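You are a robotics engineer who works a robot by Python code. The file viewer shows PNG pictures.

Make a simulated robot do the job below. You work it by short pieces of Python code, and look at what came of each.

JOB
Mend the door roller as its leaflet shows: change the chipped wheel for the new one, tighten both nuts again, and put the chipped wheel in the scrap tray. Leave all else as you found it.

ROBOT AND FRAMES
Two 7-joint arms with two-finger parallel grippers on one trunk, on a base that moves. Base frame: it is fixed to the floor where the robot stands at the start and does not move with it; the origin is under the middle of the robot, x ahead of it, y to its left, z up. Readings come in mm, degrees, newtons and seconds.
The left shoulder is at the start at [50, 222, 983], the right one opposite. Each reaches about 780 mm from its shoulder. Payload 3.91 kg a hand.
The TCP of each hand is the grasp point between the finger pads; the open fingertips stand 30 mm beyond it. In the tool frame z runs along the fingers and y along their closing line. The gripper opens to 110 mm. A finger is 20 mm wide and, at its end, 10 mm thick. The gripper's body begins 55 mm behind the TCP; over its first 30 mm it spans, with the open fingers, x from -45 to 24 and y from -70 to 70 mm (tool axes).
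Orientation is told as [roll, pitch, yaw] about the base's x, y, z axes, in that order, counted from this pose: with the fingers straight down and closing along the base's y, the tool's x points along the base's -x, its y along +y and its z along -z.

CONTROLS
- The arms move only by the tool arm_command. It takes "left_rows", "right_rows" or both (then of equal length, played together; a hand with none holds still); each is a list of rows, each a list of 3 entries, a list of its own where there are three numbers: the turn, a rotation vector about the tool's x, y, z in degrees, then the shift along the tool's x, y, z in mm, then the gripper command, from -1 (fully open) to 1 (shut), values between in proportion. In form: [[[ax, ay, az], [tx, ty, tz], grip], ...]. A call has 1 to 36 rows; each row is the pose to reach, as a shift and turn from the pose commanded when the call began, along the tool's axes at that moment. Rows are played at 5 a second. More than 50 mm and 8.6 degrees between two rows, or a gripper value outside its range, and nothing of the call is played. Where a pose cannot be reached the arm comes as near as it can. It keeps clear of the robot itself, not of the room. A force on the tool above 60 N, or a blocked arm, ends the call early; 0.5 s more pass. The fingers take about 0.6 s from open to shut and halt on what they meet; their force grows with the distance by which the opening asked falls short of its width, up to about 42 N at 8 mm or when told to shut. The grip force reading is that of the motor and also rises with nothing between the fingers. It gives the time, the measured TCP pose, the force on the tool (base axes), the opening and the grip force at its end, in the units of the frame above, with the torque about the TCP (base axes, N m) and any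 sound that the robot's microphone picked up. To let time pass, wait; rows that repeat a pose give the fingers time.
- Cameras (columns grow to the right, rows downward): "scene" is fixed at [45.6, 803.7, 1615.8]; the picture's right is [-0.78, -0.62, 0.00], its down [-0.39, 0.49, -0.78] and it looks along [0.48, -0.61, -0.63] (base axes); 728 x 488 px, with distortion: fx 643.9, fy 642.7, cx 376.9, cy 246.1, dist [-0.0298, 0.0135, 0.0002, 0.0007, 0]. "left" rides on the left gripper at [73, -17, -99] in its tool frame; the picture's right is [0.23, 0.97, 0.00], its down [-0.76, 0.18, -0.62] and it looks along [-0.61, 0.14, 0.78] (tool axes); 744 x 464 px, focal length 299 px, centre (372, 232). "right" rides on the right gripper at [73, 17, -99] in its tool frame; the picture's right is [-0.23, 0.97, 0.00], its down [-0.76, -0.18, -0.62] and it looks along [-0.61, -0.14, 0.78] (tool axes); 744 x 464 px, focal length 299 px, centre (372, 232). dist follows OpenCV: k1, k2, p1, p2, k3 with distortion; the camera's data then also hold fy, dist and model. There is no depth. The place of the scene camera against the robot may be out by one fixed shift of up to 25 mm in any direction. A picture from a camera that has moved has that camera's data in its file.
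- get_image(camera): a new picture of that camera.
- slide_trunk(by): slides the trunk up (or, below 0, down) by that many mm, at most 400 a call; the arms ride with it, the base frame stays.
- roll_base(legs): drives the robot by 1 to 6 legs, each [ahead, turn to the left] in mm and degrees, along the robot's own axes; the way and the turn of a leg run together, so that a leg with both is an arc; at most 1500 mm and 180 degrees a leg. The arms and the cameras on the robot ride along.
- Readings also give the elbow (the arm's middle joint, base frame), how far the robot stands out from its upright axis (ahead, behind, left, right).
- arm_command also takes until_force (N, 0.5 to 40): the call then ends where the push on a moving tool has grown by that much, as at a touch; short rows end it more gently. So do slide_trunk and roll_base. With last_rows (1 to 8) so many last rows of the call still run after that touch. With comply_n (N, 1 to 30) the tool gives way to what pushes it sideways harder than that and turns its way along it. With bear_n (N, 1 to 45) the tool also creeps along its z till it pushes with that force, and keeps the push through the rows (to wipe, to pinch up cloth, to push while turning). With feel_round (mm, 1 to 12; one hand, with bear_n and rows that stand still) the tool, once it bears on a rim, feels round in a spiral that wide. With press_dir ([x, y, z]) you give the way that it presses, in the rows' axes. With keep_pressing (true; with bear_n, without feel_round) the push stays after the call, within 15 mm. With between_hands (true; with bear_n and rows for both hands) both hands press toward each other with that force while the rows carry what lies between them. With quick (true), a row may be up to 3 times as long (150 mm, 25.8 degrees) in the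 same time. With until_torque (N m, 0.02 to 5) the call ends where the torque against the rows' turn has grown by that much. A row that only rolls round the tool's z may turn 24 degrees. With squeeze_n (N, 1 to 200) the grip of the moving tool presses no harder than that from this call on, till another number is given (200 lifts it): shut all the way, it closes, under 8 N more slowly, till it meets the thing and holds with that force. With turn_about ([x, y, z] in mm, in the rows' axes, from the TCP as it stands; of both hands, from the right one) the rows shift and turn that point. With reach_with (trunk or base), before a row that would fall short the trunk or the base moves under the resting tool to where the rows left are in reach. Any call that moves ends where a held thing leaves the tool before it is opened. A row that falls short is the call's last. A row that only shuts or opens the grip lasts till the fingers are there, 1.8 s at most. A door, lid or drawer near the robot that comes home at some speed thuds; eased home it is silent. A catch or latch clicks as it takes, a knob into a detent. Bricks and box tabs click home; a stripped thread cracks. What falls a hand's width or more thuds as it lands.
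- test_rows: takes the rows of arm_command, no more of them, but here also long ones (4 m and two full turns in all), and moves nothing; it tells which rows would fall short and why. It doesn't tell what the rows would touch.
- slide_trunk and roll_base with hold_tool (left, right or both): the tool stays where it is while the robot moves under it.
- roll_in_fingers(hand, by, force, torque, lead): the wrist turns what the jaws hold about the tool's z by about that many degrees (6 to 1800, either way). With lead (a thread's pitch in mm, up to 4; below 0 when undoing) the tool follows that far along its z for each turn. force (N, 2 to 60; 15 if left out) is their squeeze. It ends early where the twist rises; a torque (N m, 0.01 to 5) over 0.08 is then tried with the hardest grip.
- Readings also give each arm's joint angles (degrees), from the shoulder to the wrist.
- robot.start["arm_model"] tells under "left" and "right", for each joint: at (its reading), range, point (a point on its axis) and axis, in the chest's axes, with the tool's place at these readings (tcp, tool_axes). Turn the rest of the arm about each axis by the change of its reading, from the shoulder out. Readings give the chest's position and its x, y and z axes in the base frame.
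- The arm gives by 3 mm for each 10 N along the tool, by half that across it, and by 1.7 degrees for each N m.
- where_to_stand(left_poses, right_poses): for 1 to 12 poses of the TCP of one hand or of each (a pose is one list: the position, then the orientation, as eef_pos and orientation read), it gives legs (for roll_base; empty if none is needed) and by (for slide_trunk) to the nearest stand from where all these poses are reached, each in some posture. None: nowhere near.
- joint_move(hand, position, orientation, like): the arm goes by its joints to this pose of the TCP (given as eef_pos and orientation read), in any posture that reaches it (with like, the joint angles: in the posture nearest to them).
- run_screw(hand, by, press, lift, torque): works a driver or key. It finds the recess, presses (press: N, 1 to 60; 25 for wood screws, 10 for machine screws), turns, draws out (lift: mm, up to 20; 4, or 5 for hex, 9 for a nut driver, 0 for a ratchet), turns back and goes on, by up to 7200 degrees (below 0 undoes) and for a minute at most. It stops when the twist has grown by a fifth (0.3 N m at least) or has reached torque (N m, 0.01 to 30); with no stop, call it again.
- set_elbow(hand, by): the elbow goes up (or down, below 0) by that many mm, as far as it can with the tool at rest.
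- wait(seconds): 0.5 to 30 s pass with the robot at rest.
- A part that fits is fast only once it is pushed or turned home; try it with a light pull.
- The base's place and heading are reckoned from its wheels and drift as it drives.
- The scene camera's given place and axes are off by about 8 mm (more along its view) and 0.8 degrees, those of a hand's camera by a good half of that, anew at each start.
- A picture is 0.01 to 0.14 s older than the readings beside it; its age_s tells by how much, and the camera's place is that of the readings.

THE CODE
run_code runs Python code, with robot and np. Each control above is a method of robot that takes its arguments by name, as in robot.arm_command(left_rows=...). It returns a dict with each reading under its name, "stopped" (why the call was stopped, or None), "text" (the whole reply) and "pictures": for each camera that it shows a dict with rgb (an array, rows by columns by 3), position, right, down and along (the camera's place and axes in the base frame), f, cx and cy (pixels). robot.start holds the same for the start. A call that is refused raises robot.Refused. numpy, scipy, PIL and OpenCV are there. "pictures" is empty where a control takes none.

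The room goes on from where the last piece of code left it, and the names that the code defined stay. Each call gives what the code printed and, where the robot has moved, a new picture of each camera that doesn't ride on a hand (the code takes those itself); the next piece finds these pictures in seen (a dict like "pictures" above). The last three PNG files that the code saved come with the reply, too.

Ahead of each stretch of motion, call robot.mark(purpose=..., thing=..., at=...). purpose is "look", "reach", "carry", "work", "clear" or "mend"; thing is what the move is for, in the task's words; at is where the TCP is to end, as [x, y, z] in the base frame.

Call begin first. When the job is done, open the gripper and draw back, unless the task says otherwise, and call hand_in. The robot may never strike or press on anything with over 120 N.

Request:
begin()

```text
The code runs in /workdir/runs/start0.
time_s: 0.0
left_eef_pos: [422.1, 362.3, 949.1]
left_orientation: [0.0, 0.0, 0.0]
left_contact_force: [-1.4, 0.3, -1.1]
left_moment: [0.03, 0.02, 0.02]
left_gripper_width: 110.0
left_grasp_force: 0.0
left_joint angles: [100.4, 64.8, -73.7, 94.6, 97.1, -115.2, 32.1]
left_elbow: [190.6, 482.4, 1015.9]
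right_eef_pos: [430.8, -22.7, 1055.9]
right_orientation: [0.0, 0.0, -0.1]
right_contact_force: [-0.1, 0.4, -0.8]
right_moment: [0.05, -0.01, -0.02]
right_gripper_width: 109.7
right_grasp_force: 0.1
right_joint angles: [115.8, 9.7, -75.7, 69.4, -70.7, 115.2, -112.6]
right_elbow: [317.0, -253.5, 1118.3]
trunk travel left (down, up): [-225.0, 257.0]
robot x, y, heading: [2.1, 0.1, -0.1]
stands out: [477.0, 293.0, 548.0, 322.0]
chest position: [-1.2, 0.3, 982.3]
chest axes: [[1.0, 0.0, 0.0], [0.0, 1.0, 0.0], [0.0, 0.0, 1.0]]
at 0 s; pictures: scene
```

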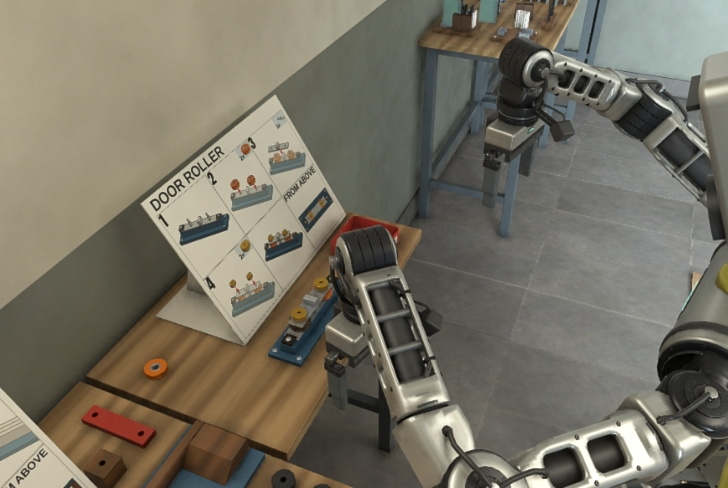

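```python
from PIL import Image
import json
print(robot.start.keys())
for c in ['scene','left','right']:
    r=robot.get_image(camera=c)
    p=r['pictures'][c]
    print(c,{k:(v if k!='rgb' else v.shape) for k,v in p.items()})
    im=Image.fromarray(p['rgb'])
    im=im.resize((im.width*2,im.height*2),Image.LANCZOS)
    im.save(f'{c}.png')
print(robot.start['arm_model'])
```

```text
dict_keys(['stopped', 'text', 'time_s', 'left_eef_pos', 'left_orientation', 'left_contact_force', 'left_moment', 'left_gripper_width', 'left_grasp_force', 'left_joint angles', 'left_elbow', 'right_eef_pos', 'right_orientation', 'right_contact_force', 'right_moment', 'right_gripper_width', 'right_grasp_force', 'right_joint angles', 'right_elbow', 'trunk travel left (down, up)', 'robot x, y, heading', 'stands out', 'chest position', 'chest axes', 'pictures', 'arm_model'])
scene {'position': array([  45.6,  803.7, 1615.8]), 'right': array([-0.7835, -0.6214,  0.    ]), 'down': array([-0.3914,  0.4936, -0.7766]), 'along': array([ 0.4826, -0.6085, -0.63  ]), 'f': 643.9, 'cx': 376.9, 'cy': 246.1, 'fy': 642.7, 'dist': array([-0.0298,  0.0135,  0.0002,  0.0007,  0.    ]), 'model': 'radial', 'age_s': 0.018, 'rgb': (488, 728, 3)}
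left {'position': array([ 346.8,  345.2, 1049. ]), 'right': array([-2.285e-01,  9.736e-01, -3.000e-04]), 'down': array([0.7615, 0.179 , 0.6229]), 'along': array([ 0.6065,  0.1421, -0.7823]), 'f': 299.3, 'cx': 372.0, 'cy': 232.0, 'age_s': 0.033, 'rgb': (464, 744, 3)}
right {'position': array([ 357.8,   -5. , 1155.1]), 'right': array([ 2.273e-01,  9.739e-01, -4.000e-04]), 'down': array([ 0.7612, -0.1774,  0.6238]), 'along': array([ 0.6074, -0.1421, -0.7816]), 'f': 299.3, 'cx': 372.0, 'cy': 232.0, 'age_s': 0.017, 'rgb': (464, 744, 3)}
{'left': {'at': [100.43, 64.79, -73.73, 94.58, 97.1, -115.17, 32.07], 'range': [[-66.0, 170.0], [-23.0, 147.0], [-147.0, 147.0], [2.0, 144.0], [-164.0, 164.0], [-115.0, 115.0], [-172.0, 172.0]], 'point': [[50.0, 157.8, 0.0], [50.0, 222.2, 0.0], [87.4, 303.0, 6.9], [190.7, 483.3, 31.6], [271.1, 456.5, 73.0], [421.4, 362.5, 156.3], [421.4, 362.5, 101.3]], 'axis': [[0.0, -1.0, 0.0], [-0.181, 0.0, 0.9835], [-0.4189, -0.9047, -0.0771], [0.4231, -0.1194, -0.8982], [-0.7674, 0.4799, -0.4252], [-0.5304, -0.8477, 0.0005], [0.0003, 0.0004, 1.0]], 'slides': [False, False, False, False, False, False, False], 'tcp': [421.3, 362.4, -33.7], 'tool_axes': [[-1.0, -0.0007, 0.0003], [-0.0007, 1.0, -0.0004], [-0.0003, -0.0004, -1.0]]}, 'right': {'at': [115.83, 9.67, -75.72, 69.38, -70.71, 115.16, -112.61], 'range': [[-66.0, 170.0], [-23.0, 147.0], [-147.0, 147.0], [2.0, 144.0], [-164.0, 164.0], [-115.0, 115.0], [-172.0, 172.0]], 'point': [[50.0, -157.8, 0.0], [50.0, -222.2, 0.0], [129.2, -237.2, 38.3], [314.8, -253.1, 133.7], [363.3, -186.1, 178.9], [431.7, -22.6, 262.2], [431.7, -22.5, 207.2]], 'axis': [[0.0, -1.0, 0.0], [0.4357, 0.0, -0.9001], [0.8873, -0.168, 0.4295], [-0.4596, -0.2432, 0.8542], [0.349, 0.8349, 0.4255], [-0.9227, 0.3856, 0.0001], [0.0, 0.0004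, -1.0]], 'slides': [False, False, False, False, False, False, False], 'tcp': [431.7, -22.5, 72.2], 'tool_axes': [[-1.0, 0.0013, 0.0], [0.0013, 1.0, 0.0004], [0.0, 0.0004, -1.0]]}}
at 0 s; pictures: scene.png, left.png, right.png
```

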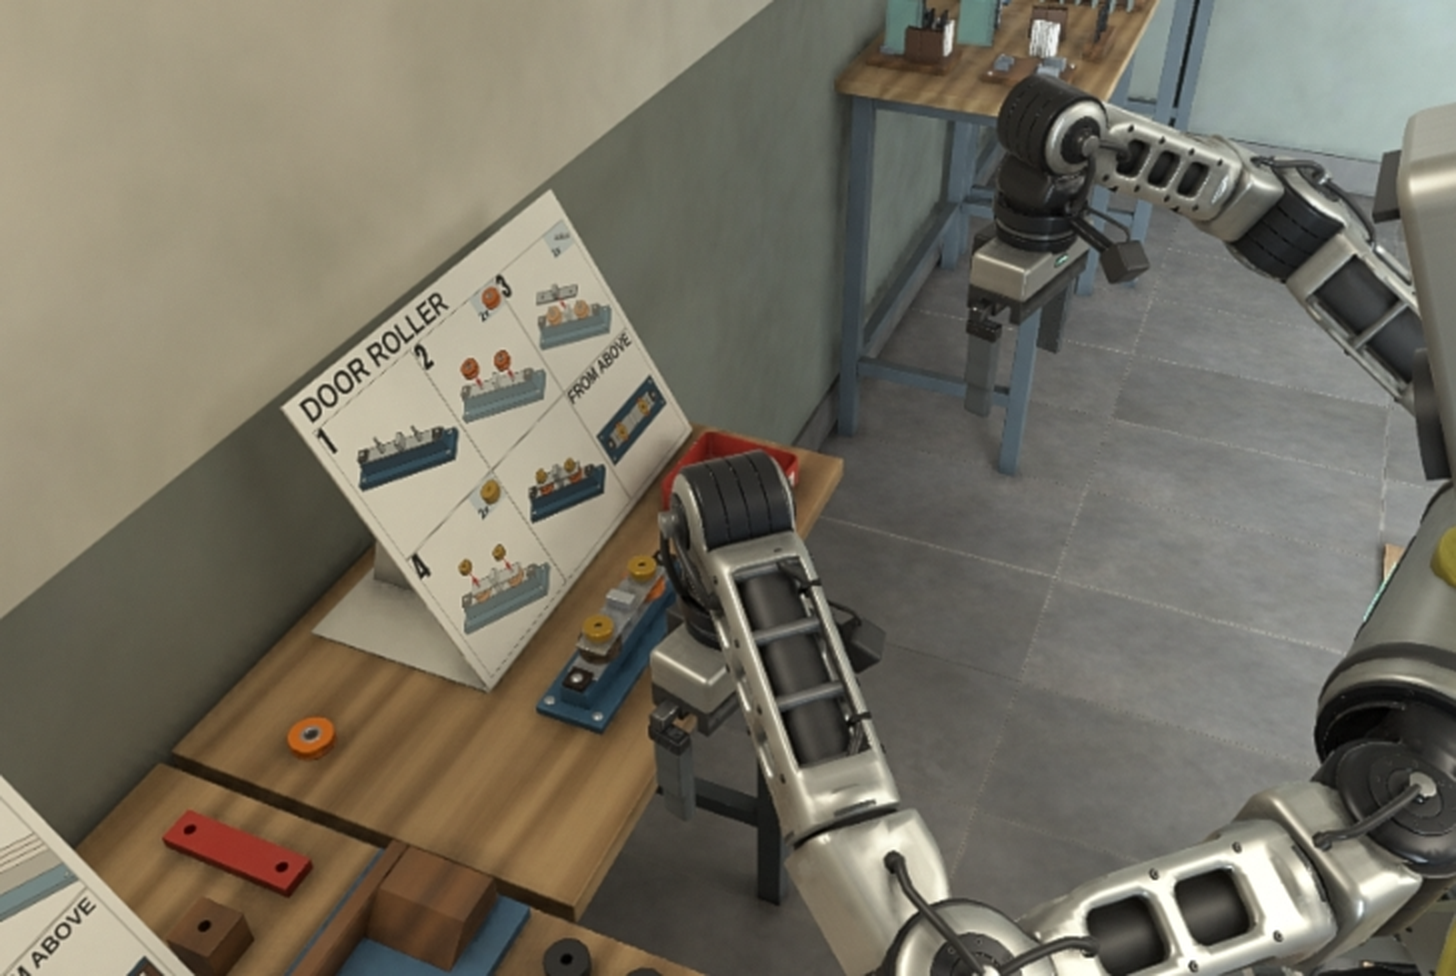

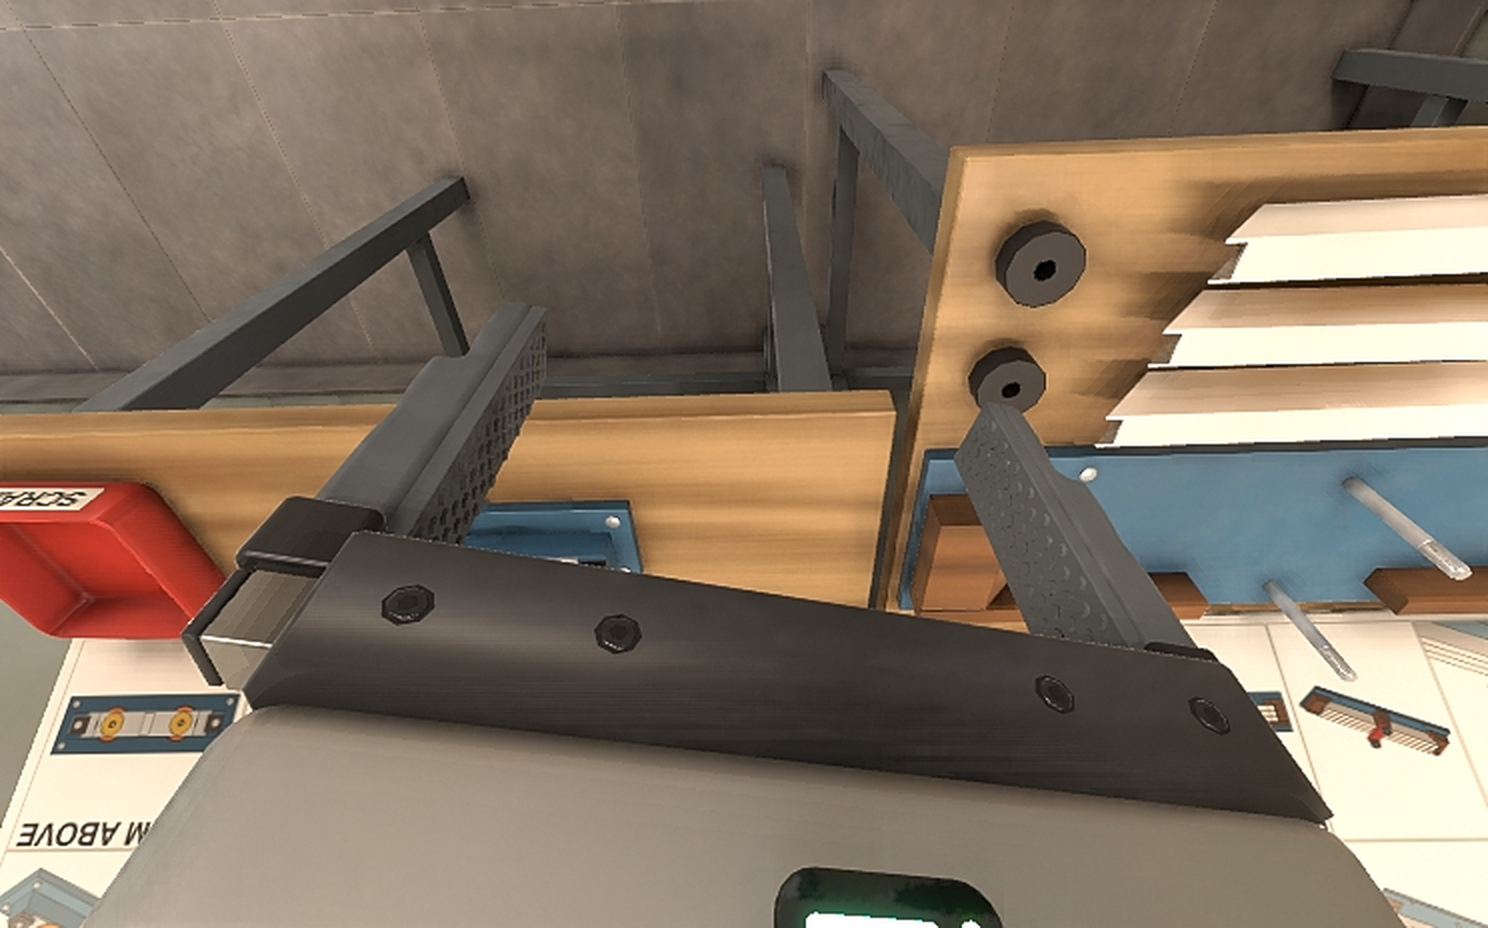

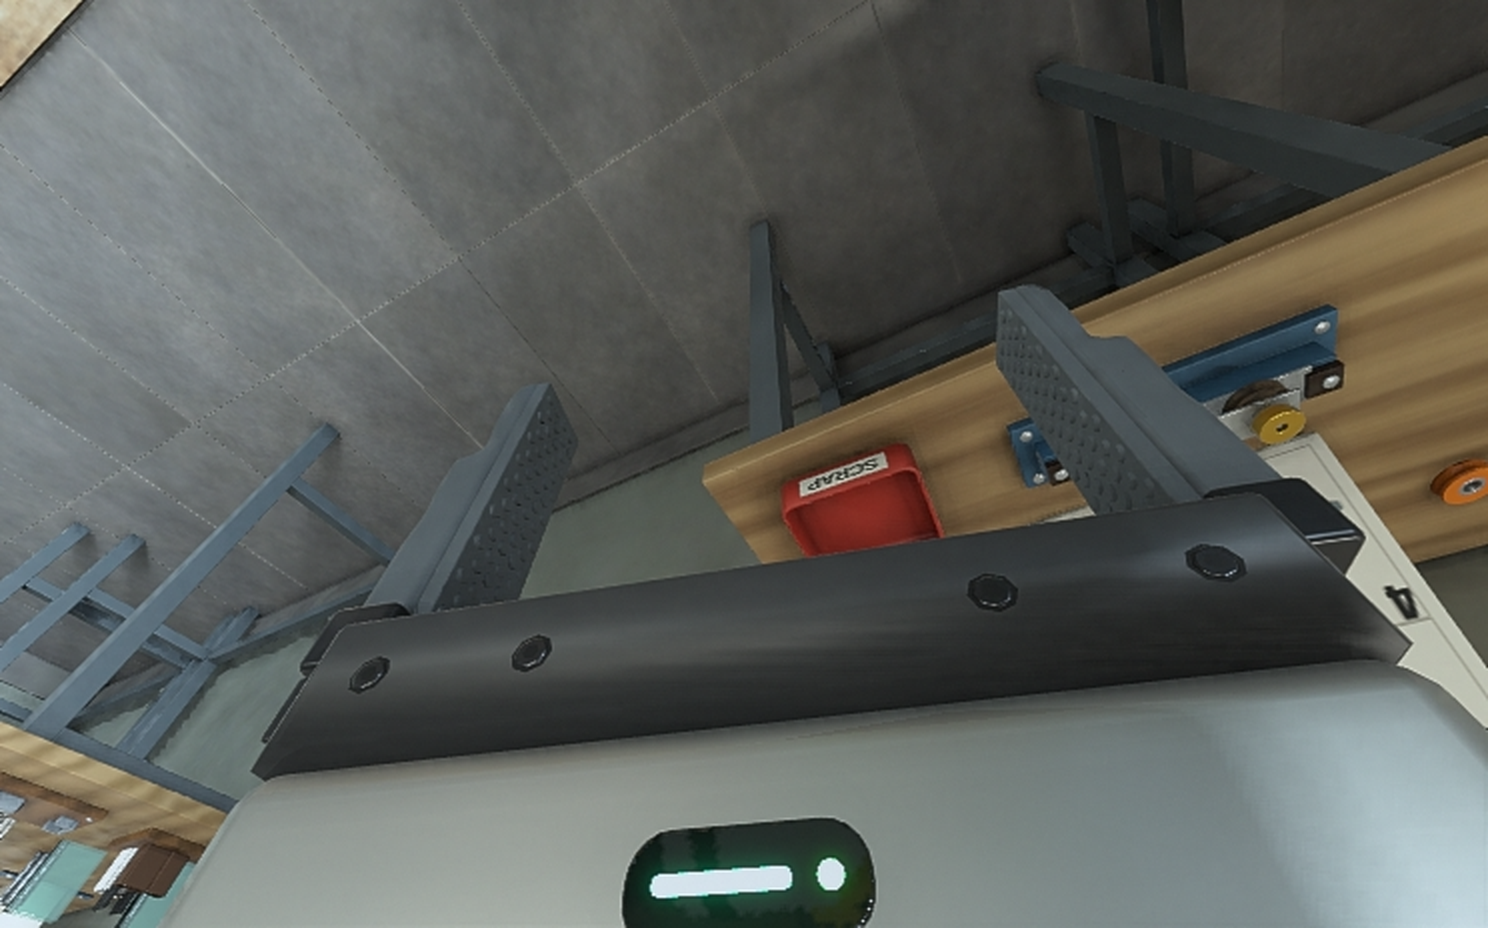

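```python
import cv2
from scipy.spatial.transform import Rotation as R
def grab(c,n=1):
    ps=[robot.get_image(camera=c)['pictures'][c] for i in range(n)]
    p=dict(ps[0]); p['rgb']=np.mean([q['rgb'].astype(float) for q in ps],0).round().astype(np.uint8)
    return p
def crop(p,box,s,name,grid=0,gamma=1):
    im=p['rgb'] if isinstance(p,dict) else p
    x0,y0,x1,y1=box
    a=im[y0:y1,x0:x1]
    if gamma!=1: a=(255*(a/255.)**gamma).astype(np.uint8)
    a=cv2.resize(a,None,fx=s,fy=s,interpolation=cv2.INTER_CUBIC)
    a=np.ascontiguousarray(a)
    if grid:
        for x in range((x0//grid+1)*grid,x1,grid):
            X=int((x-x0+0.5)*s); cv2.line(a,(X,0),(X,8),(255,255,0),1); cv2.putText(a,str(x),(X-12,20),0,0.4,(255,255,0),1)
        for y in range((y0//grid+1)*grid,y1,grid):
            Y=int((y-y0+0.5)*s); cv2.line(a,(0,Y),(8,Y),(255,255,0),1); cv2.putText(a,str(y),(10,Y+4),0,0.4,(255,255,0),1)
    Image.fromarray(a).save(name)
def ray(p,u,v):
    fy=p.get('fy',p['f'])
    if 'dist' in p:
        K=np.array([[p['f'],0,p['cx']],[0,fy,p['cy']],[0,0,1]])
        x,y=cv2.undistortPoints(np.array([[[u,v]]],float),K,np.array(p['dist'],float))[0,0]
    else: x,y=(u-p['cx'])/p['f'],(v-p['cy'])/fy
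    d=np.array(p['along'])+x*np.array(p['right'])+y*np.array(p['down'])
    return np.array(p['position'],float),d/np.linalg.norm(d)
def onz(p,u,v,z):
    o,d=ray(p,u,v); return o+d*(z-o[2])/d[2]
def proj(p,X):
    X=np.atleast_2d(np.array(X,float))-p['position']
    c=np.stack([X@p['right'],X@p['down'],X@p['along']],1)
    fy=p.get('fy',p['f'])
    K=np.array([[p['f'],0,p['cx']],[0,fy,p['cy']],[0,0,1]])
    uv,_=cv2.projectPoints(c,np.zeros(3),np.zeros(3),K,np.array(p.get('dist',np.zeros(5)),float))
    return uv[:,0].squeeze()
def tri(*obs):
    A=np.zeros((3,3));b=np.zeros(3);rs=[]
    for p,u,v in obs:
        o,d=ray(p,u,v);M=np.eye(3)-np.outer(d,d);A+=M;b+=M@o;rs.append((o,M))
    X=np.linalg.solve(A,b)
    return X,[round(float(np.linalg.norm(M@(X-o))),1) for o,M in rs]
np.set_printoptions(precision=2,suppress=True)
S0=grab('scene',8);L0=grab('left',8);R0=grab('right',8)
crop(S0,(130,85,360,355),5,'a.png',20)
crop(S0,(255,255,355,375),9,'b.png',10)
crop(R0,(490,130,744,280),5,'c.png',20)
```

```text
at 0 s; pictures: a.png, b.png, c.png
```

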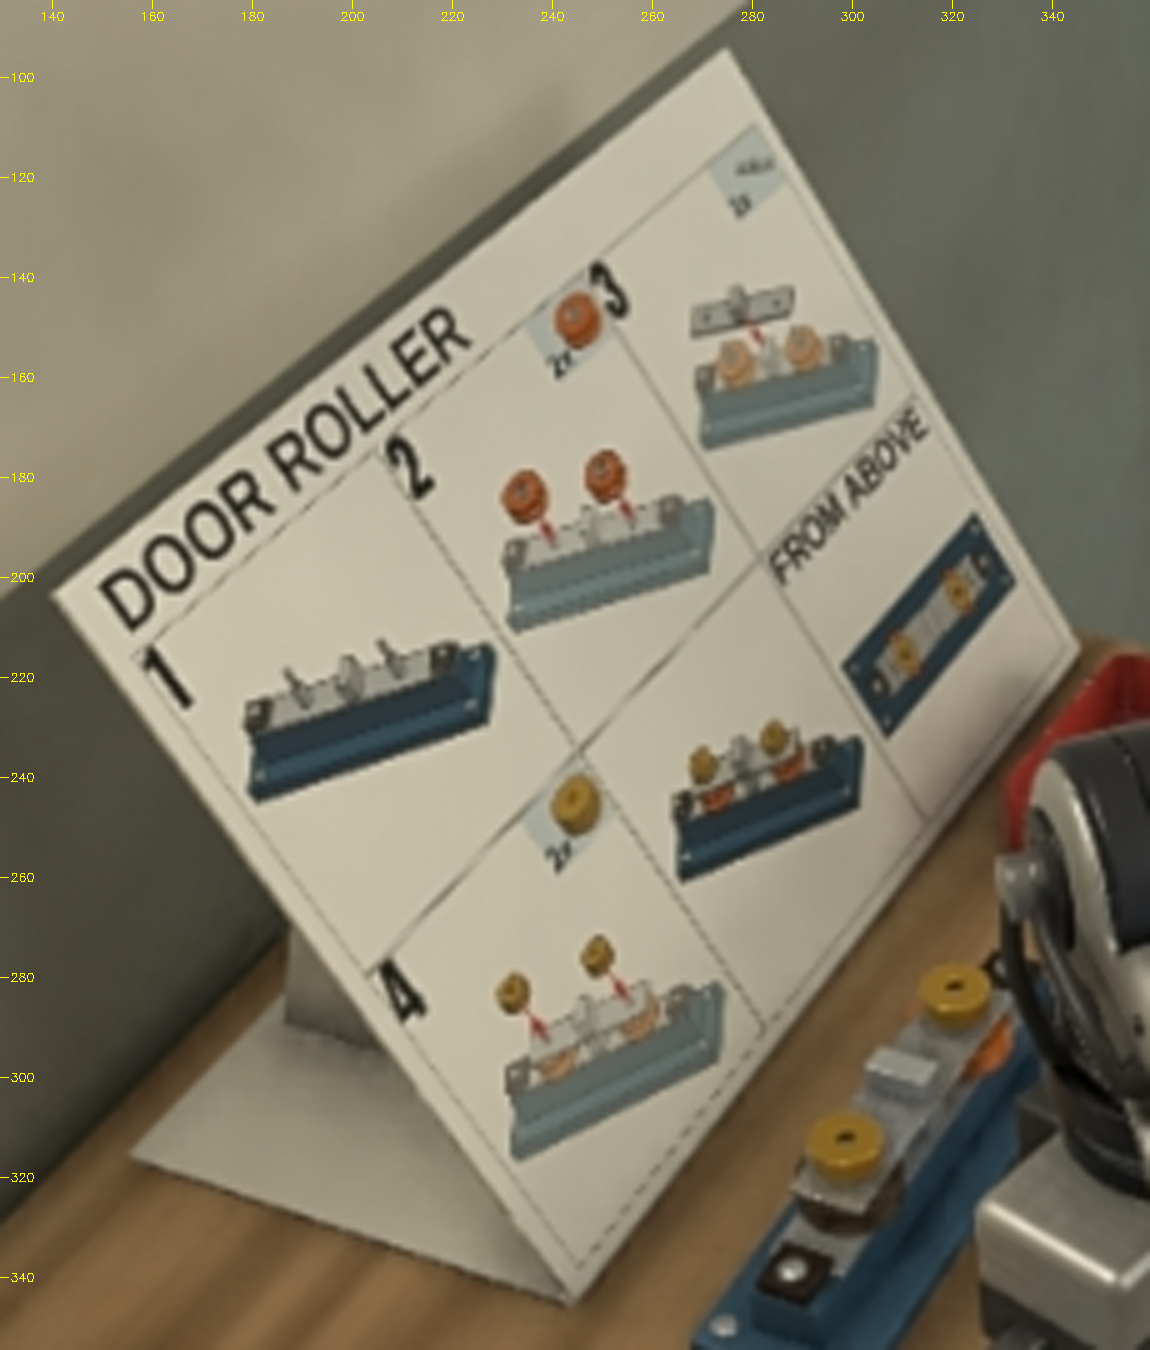

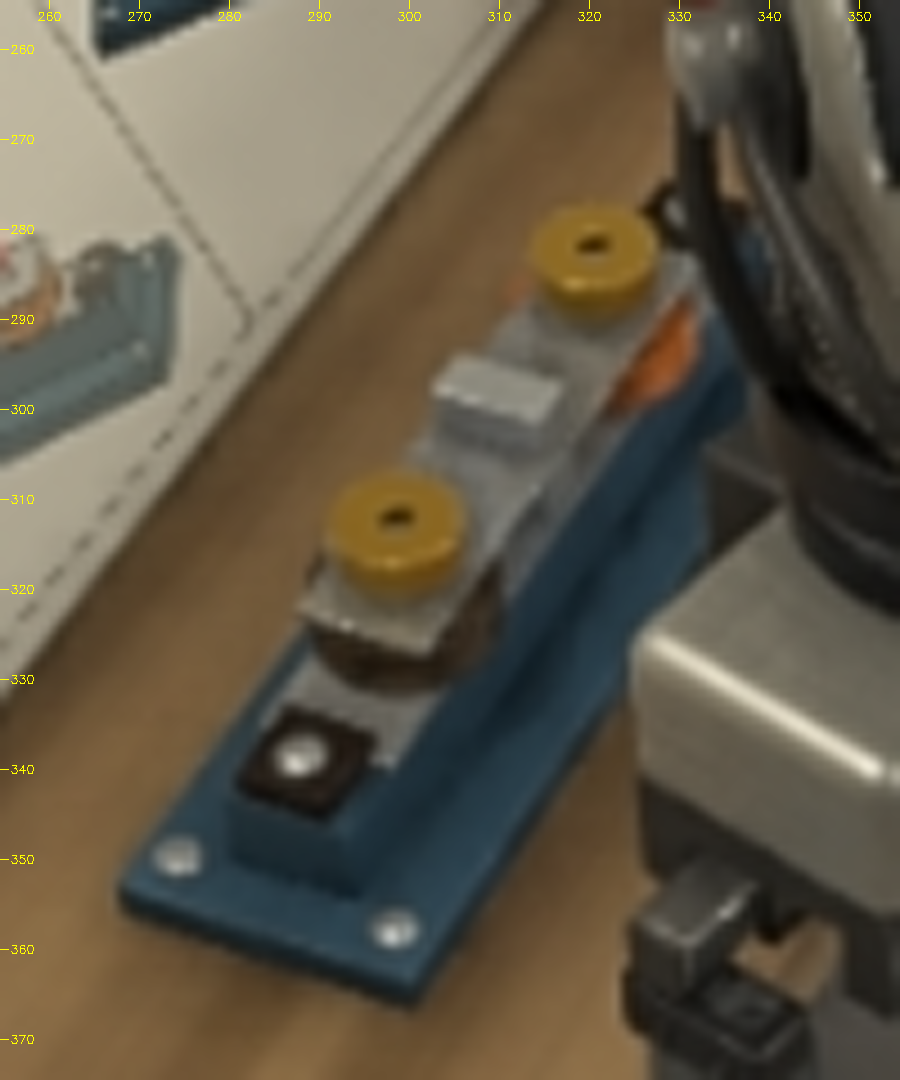

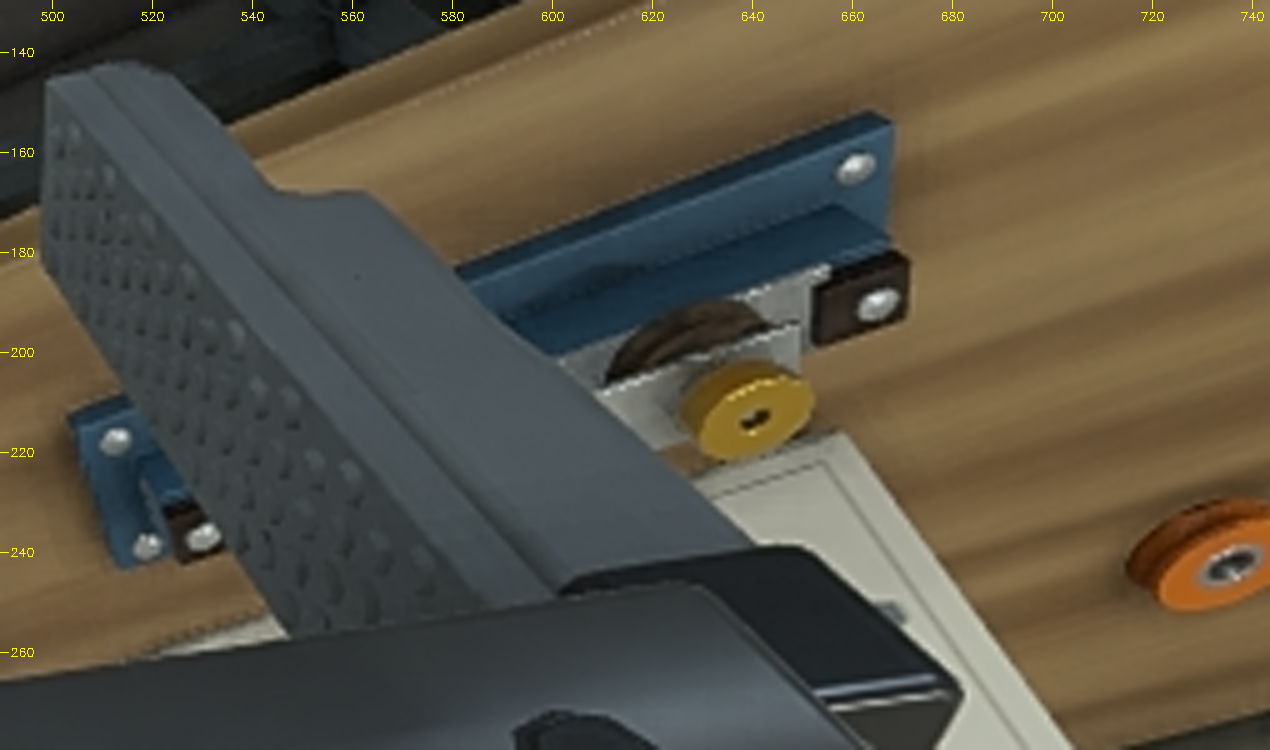

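```python
print('base screw',tri((S0,298.3,357.9),(R0,660.6,162.8),(L0,306.3,260.3)))
print('base screw LR',tri((R0,660.6,162.8),(L0,306.3,260.3)))
print('nutL',tri((S0,298.7,312),(R0,640.5,213.3)))
print('clamp',tri((S0,287.6,338.5),(R0,665,190)))
print('new',tri((S0,155.5,367.2),(R0,735.8,243)))
print('leaf corner',tri((S0,243.8,345.5),(R0,658,215.5)))
src=np.float32([[140,203.5],[274.7,94],[345.7,214.5],[243.8,345.5]])
W,H=1400,1000
M=cv2.getPerspectiveTransform(src,np.float32([[0,0],[W,0],[W,H],[0,H]]))
Image.fromarray(cv2.warpPerspective(S0['rgb'],M,(W,H),flags=cv2.INTER_CUBIC)).save('a.png')
crop(L0,(0,300,200,464),6,'b.png',20)
crop(S0,(125,340,190,395),12,'c.png',10)
```

```text
base screw (array([604.63, 322.5 , 791.65]), [8.2, 7.2, 3.4])
base screw LR (array([613.42, 325.79, 787.41]), [2.2, 2.2])
nutL (array([639.81, 274.68, 842.36]), [6.6, 6.6])
clamp (array([629.39, 315.63, 817.99]), [6.7, 6.7])
new (array([778.17, 481.61, 792.54]), [9.8, 9.8])
leaf corner (array([702.75, 353.5 , 784.28]), [7.7, 7.7])
at 0 s; pictures: a.png, b.png, c.png
```

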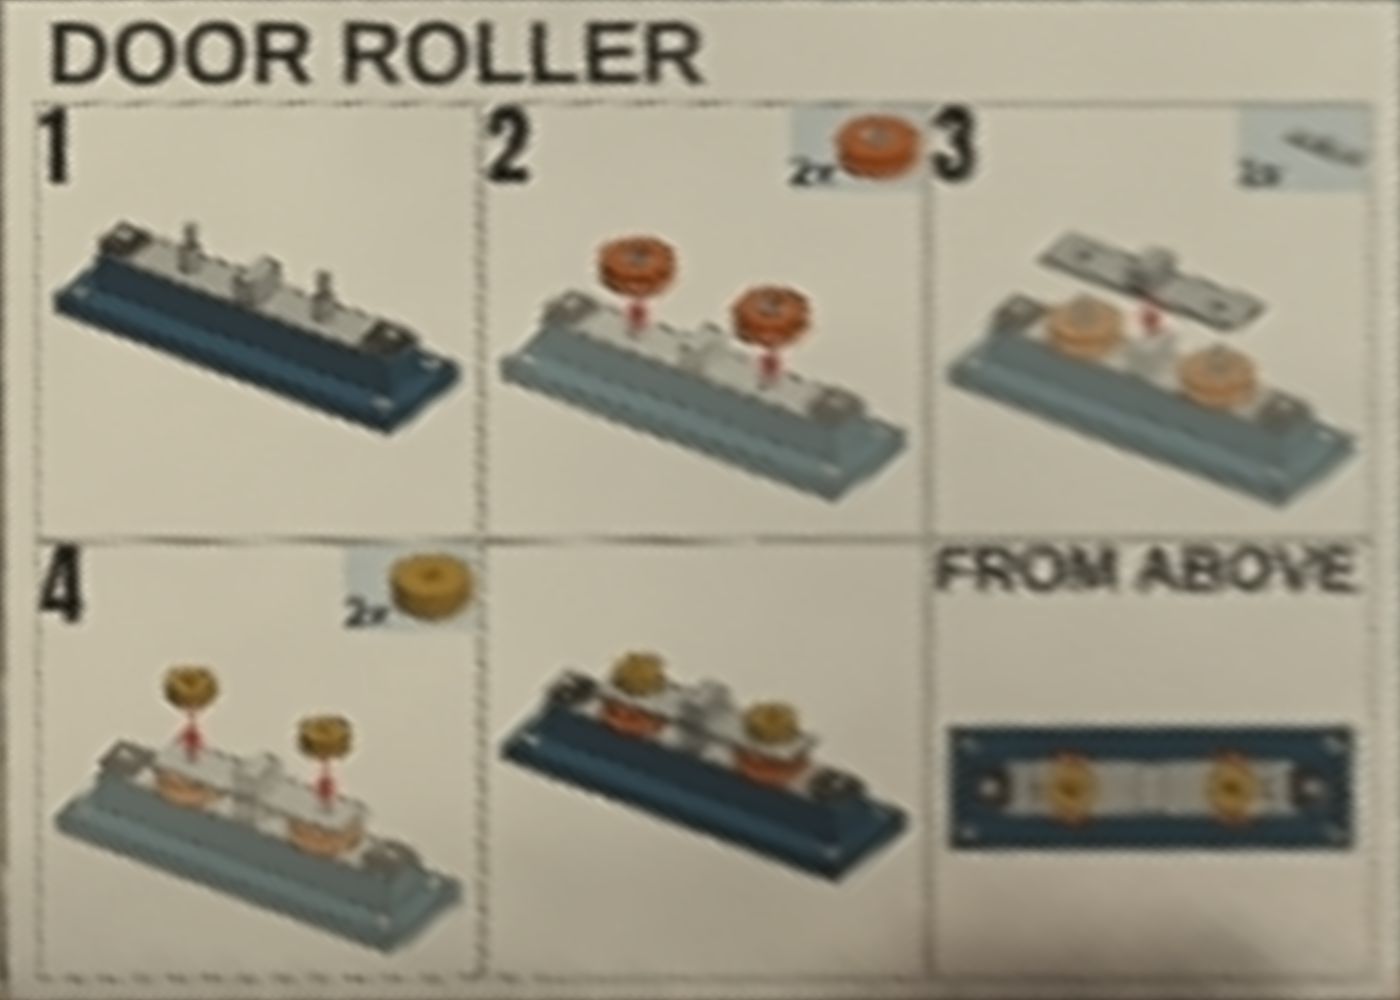

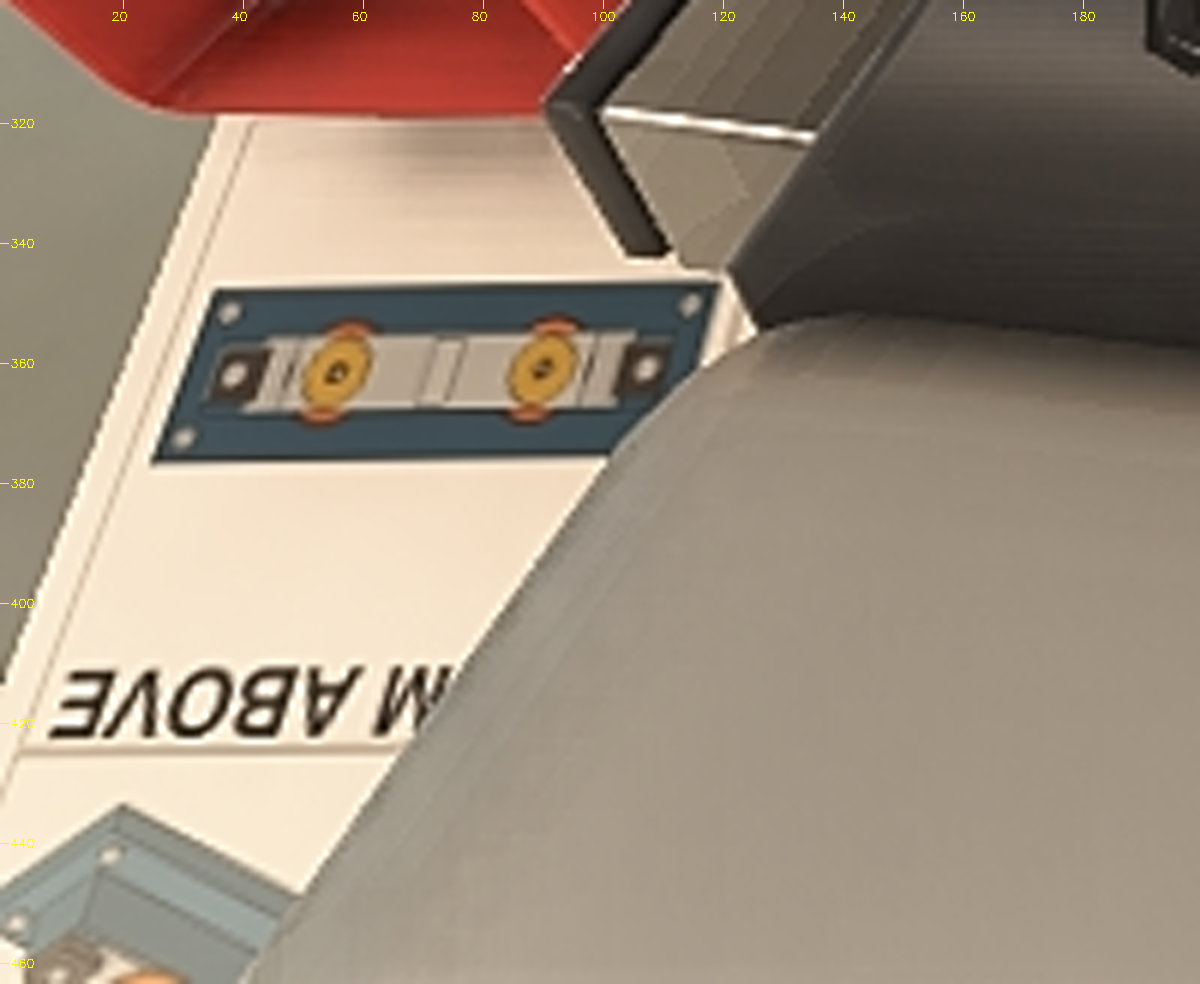

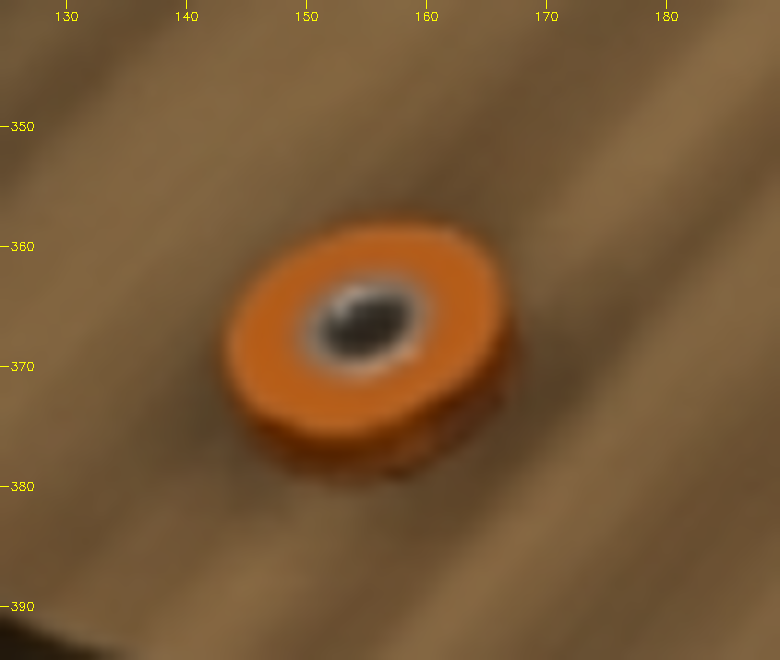

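```python
zt=780
for n,(u,v) in dict(nb_corner=(476,74),nb_far=(744,64),own_corner=(447,204),own_edge=(0,218),nbleg=(412,36)).items():
    print(n,onz(L0,u,v,zt if 'leg' not in n else 0))
print('ownleg L',onz(L0,387,84,0),'ownleg R',onz(L0,232,92,0), onz(R0,380,111,0),onz(R0,520,38,0))
print('own R corner',onz(R0,352,240,zt))
for n,(u,v) in dict(c1=(289,454),c2=(422,230),c3=(87,376),nutR=(320.5,281.8),nutL=(298.7,312),leafL=(243.8,345.5),leafR=(345.7,214.5),new=(154.7,366.7)).items():
    print(n,onz(S0,u,v,{'nutR':842,'nutL':842,'new':794}.get(n,zt)))
print('tray',[onz(R0,u,v,815) for u,v in [(392,252),(460,231),(472,268)]])
print('tray L',[onz(L0,u,v,815) for u,v in [(55,260),(20,318)]])
# leaflet top corners: in plane through bottom edge; intersect with y=const
for (u,v),(ub,vb) in [((140,203.5),(243.8,345.5)),((274.7,94),(345.7,214.5))]:
    b=onz(S0,ub,vb,zt);o,d=ray(S0,u,v);print('leaf top',o+d*(b[1]-o[1])/d[1],'bottom',b)
P=lambda x,y,z,yaw=0:[x,y,z,0,0,yaw]
for poses in ([P(640,275,860),P(640,180,860),P(785,482,810),P(785,482,900),P(640,0,880)],[P(640,275,860),P(640,180,860),P(640,0,880)]):
    try: print(robot.where_to_stand(left_poses=poses)['text'])
    except Exception as e: print(e)
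try: print(robot.where_to_stand(left_poses=[P(640,275,860),P(785,482,810),P(785,482,900)],right_poses=[P(640,275,860),P(640,180,860),P(640,0,880)])['text'])
except Exception as e: print(e)
```

```text
nb_corner [377.09 438.62 780.  ]
nb_far [321.87 642.57 780.  ]
own_corner [499.76 463.38 780.  ]
own_edge [630.33 -11.79 780.  ]
nbleg [414.91 481.8    0.  ]
ownleg L [557.01 443.7    0.  ] ownleg R [695.82 -42.77   0.  ] [699.41 -54.55   0.  ] [578.28 437.58   0.  ]
own R corner [ 658.19 -108.92  780.  ]
c1 [484.26 459.67 780.  ]
c2 [ 644.55 -105.81  780.  ]
c3 [849.91 563.82 780.  ]
nutR [654.28 198.35 842.  ]
nutL [631.85 277.83 842.  ]
leafL [696.42 354.54 780.  ]
leafR [807.99 -47.42 780.  ]
new [765.96 486.23 794.  ]
tray [array([667.34, -45.85, 815.  ]), array([649.25,  57.85, 815.  ]), array([730.72,  72.94, 815.  ])]
tray L [array([644.19,  63.15, 815.  ]), array([771.38, -24.06, 815.  ])]
leaf top [916.62 354.54 984.86] bottom [696.42 354.54 780.  ]
leaf top [ 996.55  -47.42 1010.49] bottom [807.99 -47.42 780.  ]
legs: [[375.0, 0.0]]
by: 0.0
legs: [[0.0, -26.6], [167.7, 0.0], [0.0, 26.6]]
by: 0.0
legs: [[0.0, 26.6], [335.4, 0.0], [0.0, -26.6]]
by: 0.0
at 0 s; pictures: scene
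```

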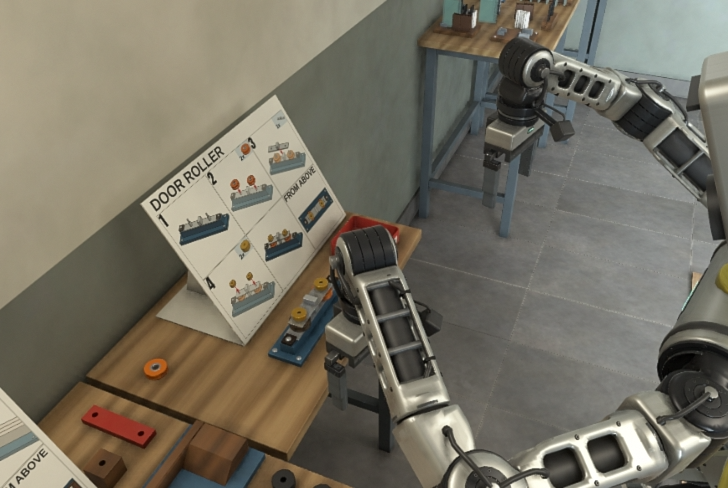

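```python
R0m=np.diag([-1.,1,-1])
def Rm(o): return R.from_euler('xyz',o,degrees=True).as_matrix()@R0m
def eul(M): return R.from_matrix(M@R0m.T).as_euler('xyz',degrees=True)
def state(): return robot.get_image(camera='scene')
st=state(); print(st.keys())
th=np.radians(15.5);U=np.array([np.cos(th),np.sin(th),0]);V=np.array([-np.sin(th),np.cos(th),0])
uv=lambda X:np.array([X@U,X@V,X[2]])
for (u,v),(ub,vb) in [((140,203.5),(243.8,345.5)),((274.7,94),(345.7,214.5)),((0,389),(97,488))]:
    b=onz(S0,ub,vb,zt);o,d=ray(S0,u,v);print('leaf top',uv(o+d*((b-o)@V)/(d@V)),'bottom',uv(b))
print('wood at right',onz(S0,695,275,0),onz(S0,695,275,780),onz(R0,0,45,0),onz(R0,35,0,0),onz(R0,0,45,780),onz(R0,35,0,780))
print('nb things',[uv(onz(S0,u,v,z)) for u,v,z in [(95,406,790),(155,432,790),(205,423,850),(248,440,850),(103,463,820)]])
print('nb leaflet',[uv(onz(L0,u,v,780)) for u,v in [(600,312),(740,308)]])
```

```text
dict_keys(['stopped', 'text', 'taken', 'pictures'])
leaf top [ 914.43  155.54 1040.64] bottom [765.83 155.54 780.  ]
leaf top [ 915.32 -261.62 1038.88] bottom [ 765.93 -261.62  780.  ]
leaf top [913.41 469.4  951.22] bottom [813.15 469.4  780.  ]
wood at right [  229.52 -1370.38     0.  ] [ 140.74 -320.88  780.  ] [  209.12 -1230.02     0.  ] [  139.9  -1010.75     0.  ] [ 309.52 -402.81  780.  ] [ 287.04 -331.6   780.  ]
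nb things [array([907.02, 363.57, 790.  ]), array([789.86, 365.3 , 790.  ]), array([695.45, 353.87, 850.  ]), array([624.59, 353.95, 850.  ]), array([805.35, 450.06, 820.  ])]
nb leaflet [array([802.76, 557.76, 780.  ]), array([801.22, 754.96, 780.  ])]
at 0 s; pictures: none, as the robot has not moved
```

```python
from scipy.spatial.transform import Slerp
last=dict(robot.start)
cmd={h:(np.array(last[h+'_eef_pos'],float),Rm(last[h+'_orientation'])) for h in ('left','right')}
gripw={'left':110.,'right':110.}
g_of=lambda w:float(np.clip(1-2*w/110.,-1,1))
def meas(h): return np.array(last[h+'_eef_pos'],float),Rm(last[h+'_orientation'])
def sync(h=None):
    for k in ([h] if h else ['left','right']): cmd[k]=meas(k)
def show(r,hs=('left',)):
    print('t',r.get('time_s'),'stopped',r['stopped'])
    for h in hs:
        print(' ',h,r[h+'_eef_pos'],r[h+'_orientation'],'F',r[h+'_contact_force'],'M',r[h+'_moment'],'w',r[h+'_gripper_width'],'gf',r[h+'_grasp_force'],'q',r[h+'_joint angles'])
def curve(pts,rad=30):
    pts=[np.array(p,float) for p in pts];out=[pts[0]]
    for a,b,c in zip(pts,pts[1:],pts[2:]):
        r1=min(rad,np.linalg.norm(b-a)*0.5);r2=min(rad,np.linalg.norm(c-b)*0.5)
        p=b+(a-b)/np.linalg.norm(a-b)*r1;q=b+(c-b)/np.linalg.norm(c-b)*r2
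        for t in np.linspace(0,1,12): out.append((1-t)**2*p+2*t*(1-t)*b+t*t*q)
    out.append(pts[-1]);return np.array(out)
def plan(h,pts,Rt=None,w=None,n=None,step=38,rad=30,wspan=(0,1),rspan=(0,1)):
    p0,Ra=cmd[h]
    Rt=Ra if Rt is None else (Rm(Rt) if np.ndim(Rt)==1 else Rt)
    C=curve([p0]+list(pts),rad);s=np.r_[0,np.cumsum(np.linalg.norm(np.diff(C,axis=0),axis=1))]
    rv=R.from_matrix(Ra.T@Rt).as_rotvec(degrees=True)
    if n is None: n=int(max(2,np.ceil(1.5*s[-1]/step),np.ceil(1.5*np.linalg.norm(rv)/8/(rspan[1]-rspan[0]))))
    w0=gripw[h];w=w0 if w is None else w
    rows=[]
    for i in range(1,n+1):
        t=i/n;e=3*t*t-2*t**3
        p=np.array([np.interp(e*s[-1],s,C[:,k]) for k in range(3)])
        er=np.clip((e-rspan[0])/(rspan[1]-rspan[0]),0,1);ew=np.clip((t-wspan[0])/(wspan[1]-wspan[0]),0,1)
        rows.append([list(map(float,rv*er)),list(map(float,Ra.T@(p-p0))),g_of(w0+(w-w0)*ew)])
    return rows,(C[-1],Rt,w)
def play(plans,verbose=True,**kw):
    global last
    r=robot.arm_command(**{h+'_rows':p[0] for h,p in plans.items()},**kw)
    last=r
    for h,p in plans.items():
        gripw[h]=p[1][2]
        if r['stopped'] or any(k in kw for k in ('bear_n','comply_n')): sync(h)
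        else: cmd[h]=(np.array(p[1][0]),p[1][1])
    if verbose: show(r,list(plans))
    return r
def test(plans): print(robot.test_rows(**{h+'_rows':p[0] for h,p in plans.items()})['text'])
pl={'left':plan('left',[[350,110,960]],[0,0,0],n=14),'right':plan('right',[[330,-300,990]],[0,0,0],n=14)}
test(pl)
```

```text
every row is in reach
at 0 s; pictures: scene
```

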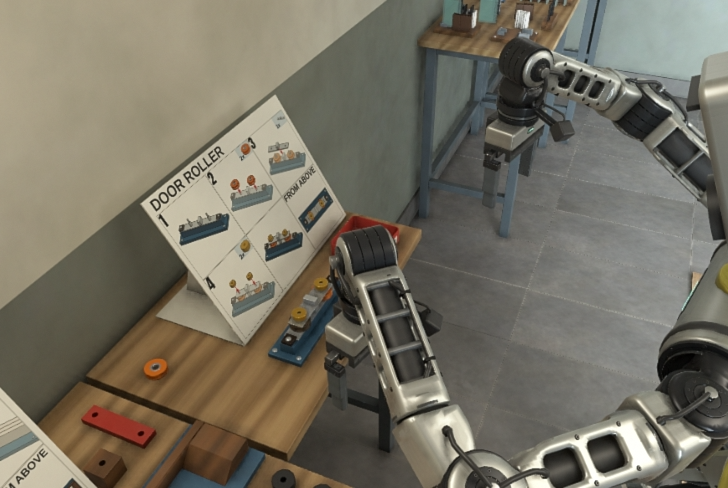

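```python
robot.mark(purpose='reach',thing='nuts of the door roller',at=[350,100,935])
pl={'left':plan('left',[[350,100,935]],[0,0,0],n=12),'right':plan('right',[[420,-200,1010],[330,-290,935]],[0,0,0],n=12,rad=120)}
r=play(pl);print(r['stands out'],r['left_elbow'],r['right_elbow'],r['chest position'])
L1=grab('left',4);R1=grab('right',4);S1=grab('scene',8)
crop(L1,(0,0,744,464),2,'a.png');crop(S1,(260,200,430,380),6,'b.png',10)
```

```text
t 2.9 stopped None
  left [349.0, 100.3, 934.0] [0.0, 0.0, 0.1] F [0.1, -0.2, 0.0] M [-0.01, -0.03, 0.03] w 110.0 gf 0.1 q [107.8, 34.8, -81.5, 113.8, 111.2, -100.7, 82.2]
  right [330.0, -290.4, 933.6] [0.0, -0.1, -0.1] F [0.1, 0.3, -0.5] M [0.0, -0.01, 0.04] w 109.7 gf 0.1 q [122.8, 71.3, -97.1, 121.6, -68.1, 104.8, -127.5]
[395.0, 293.0, 437.0, 562.0] [292.4, 376.3, 1067.8] [148.4, -497.6, 1040.9] [-1.3, 0.3, 982.6]
at 3 s; pictures: scene, a.png, b.png
```

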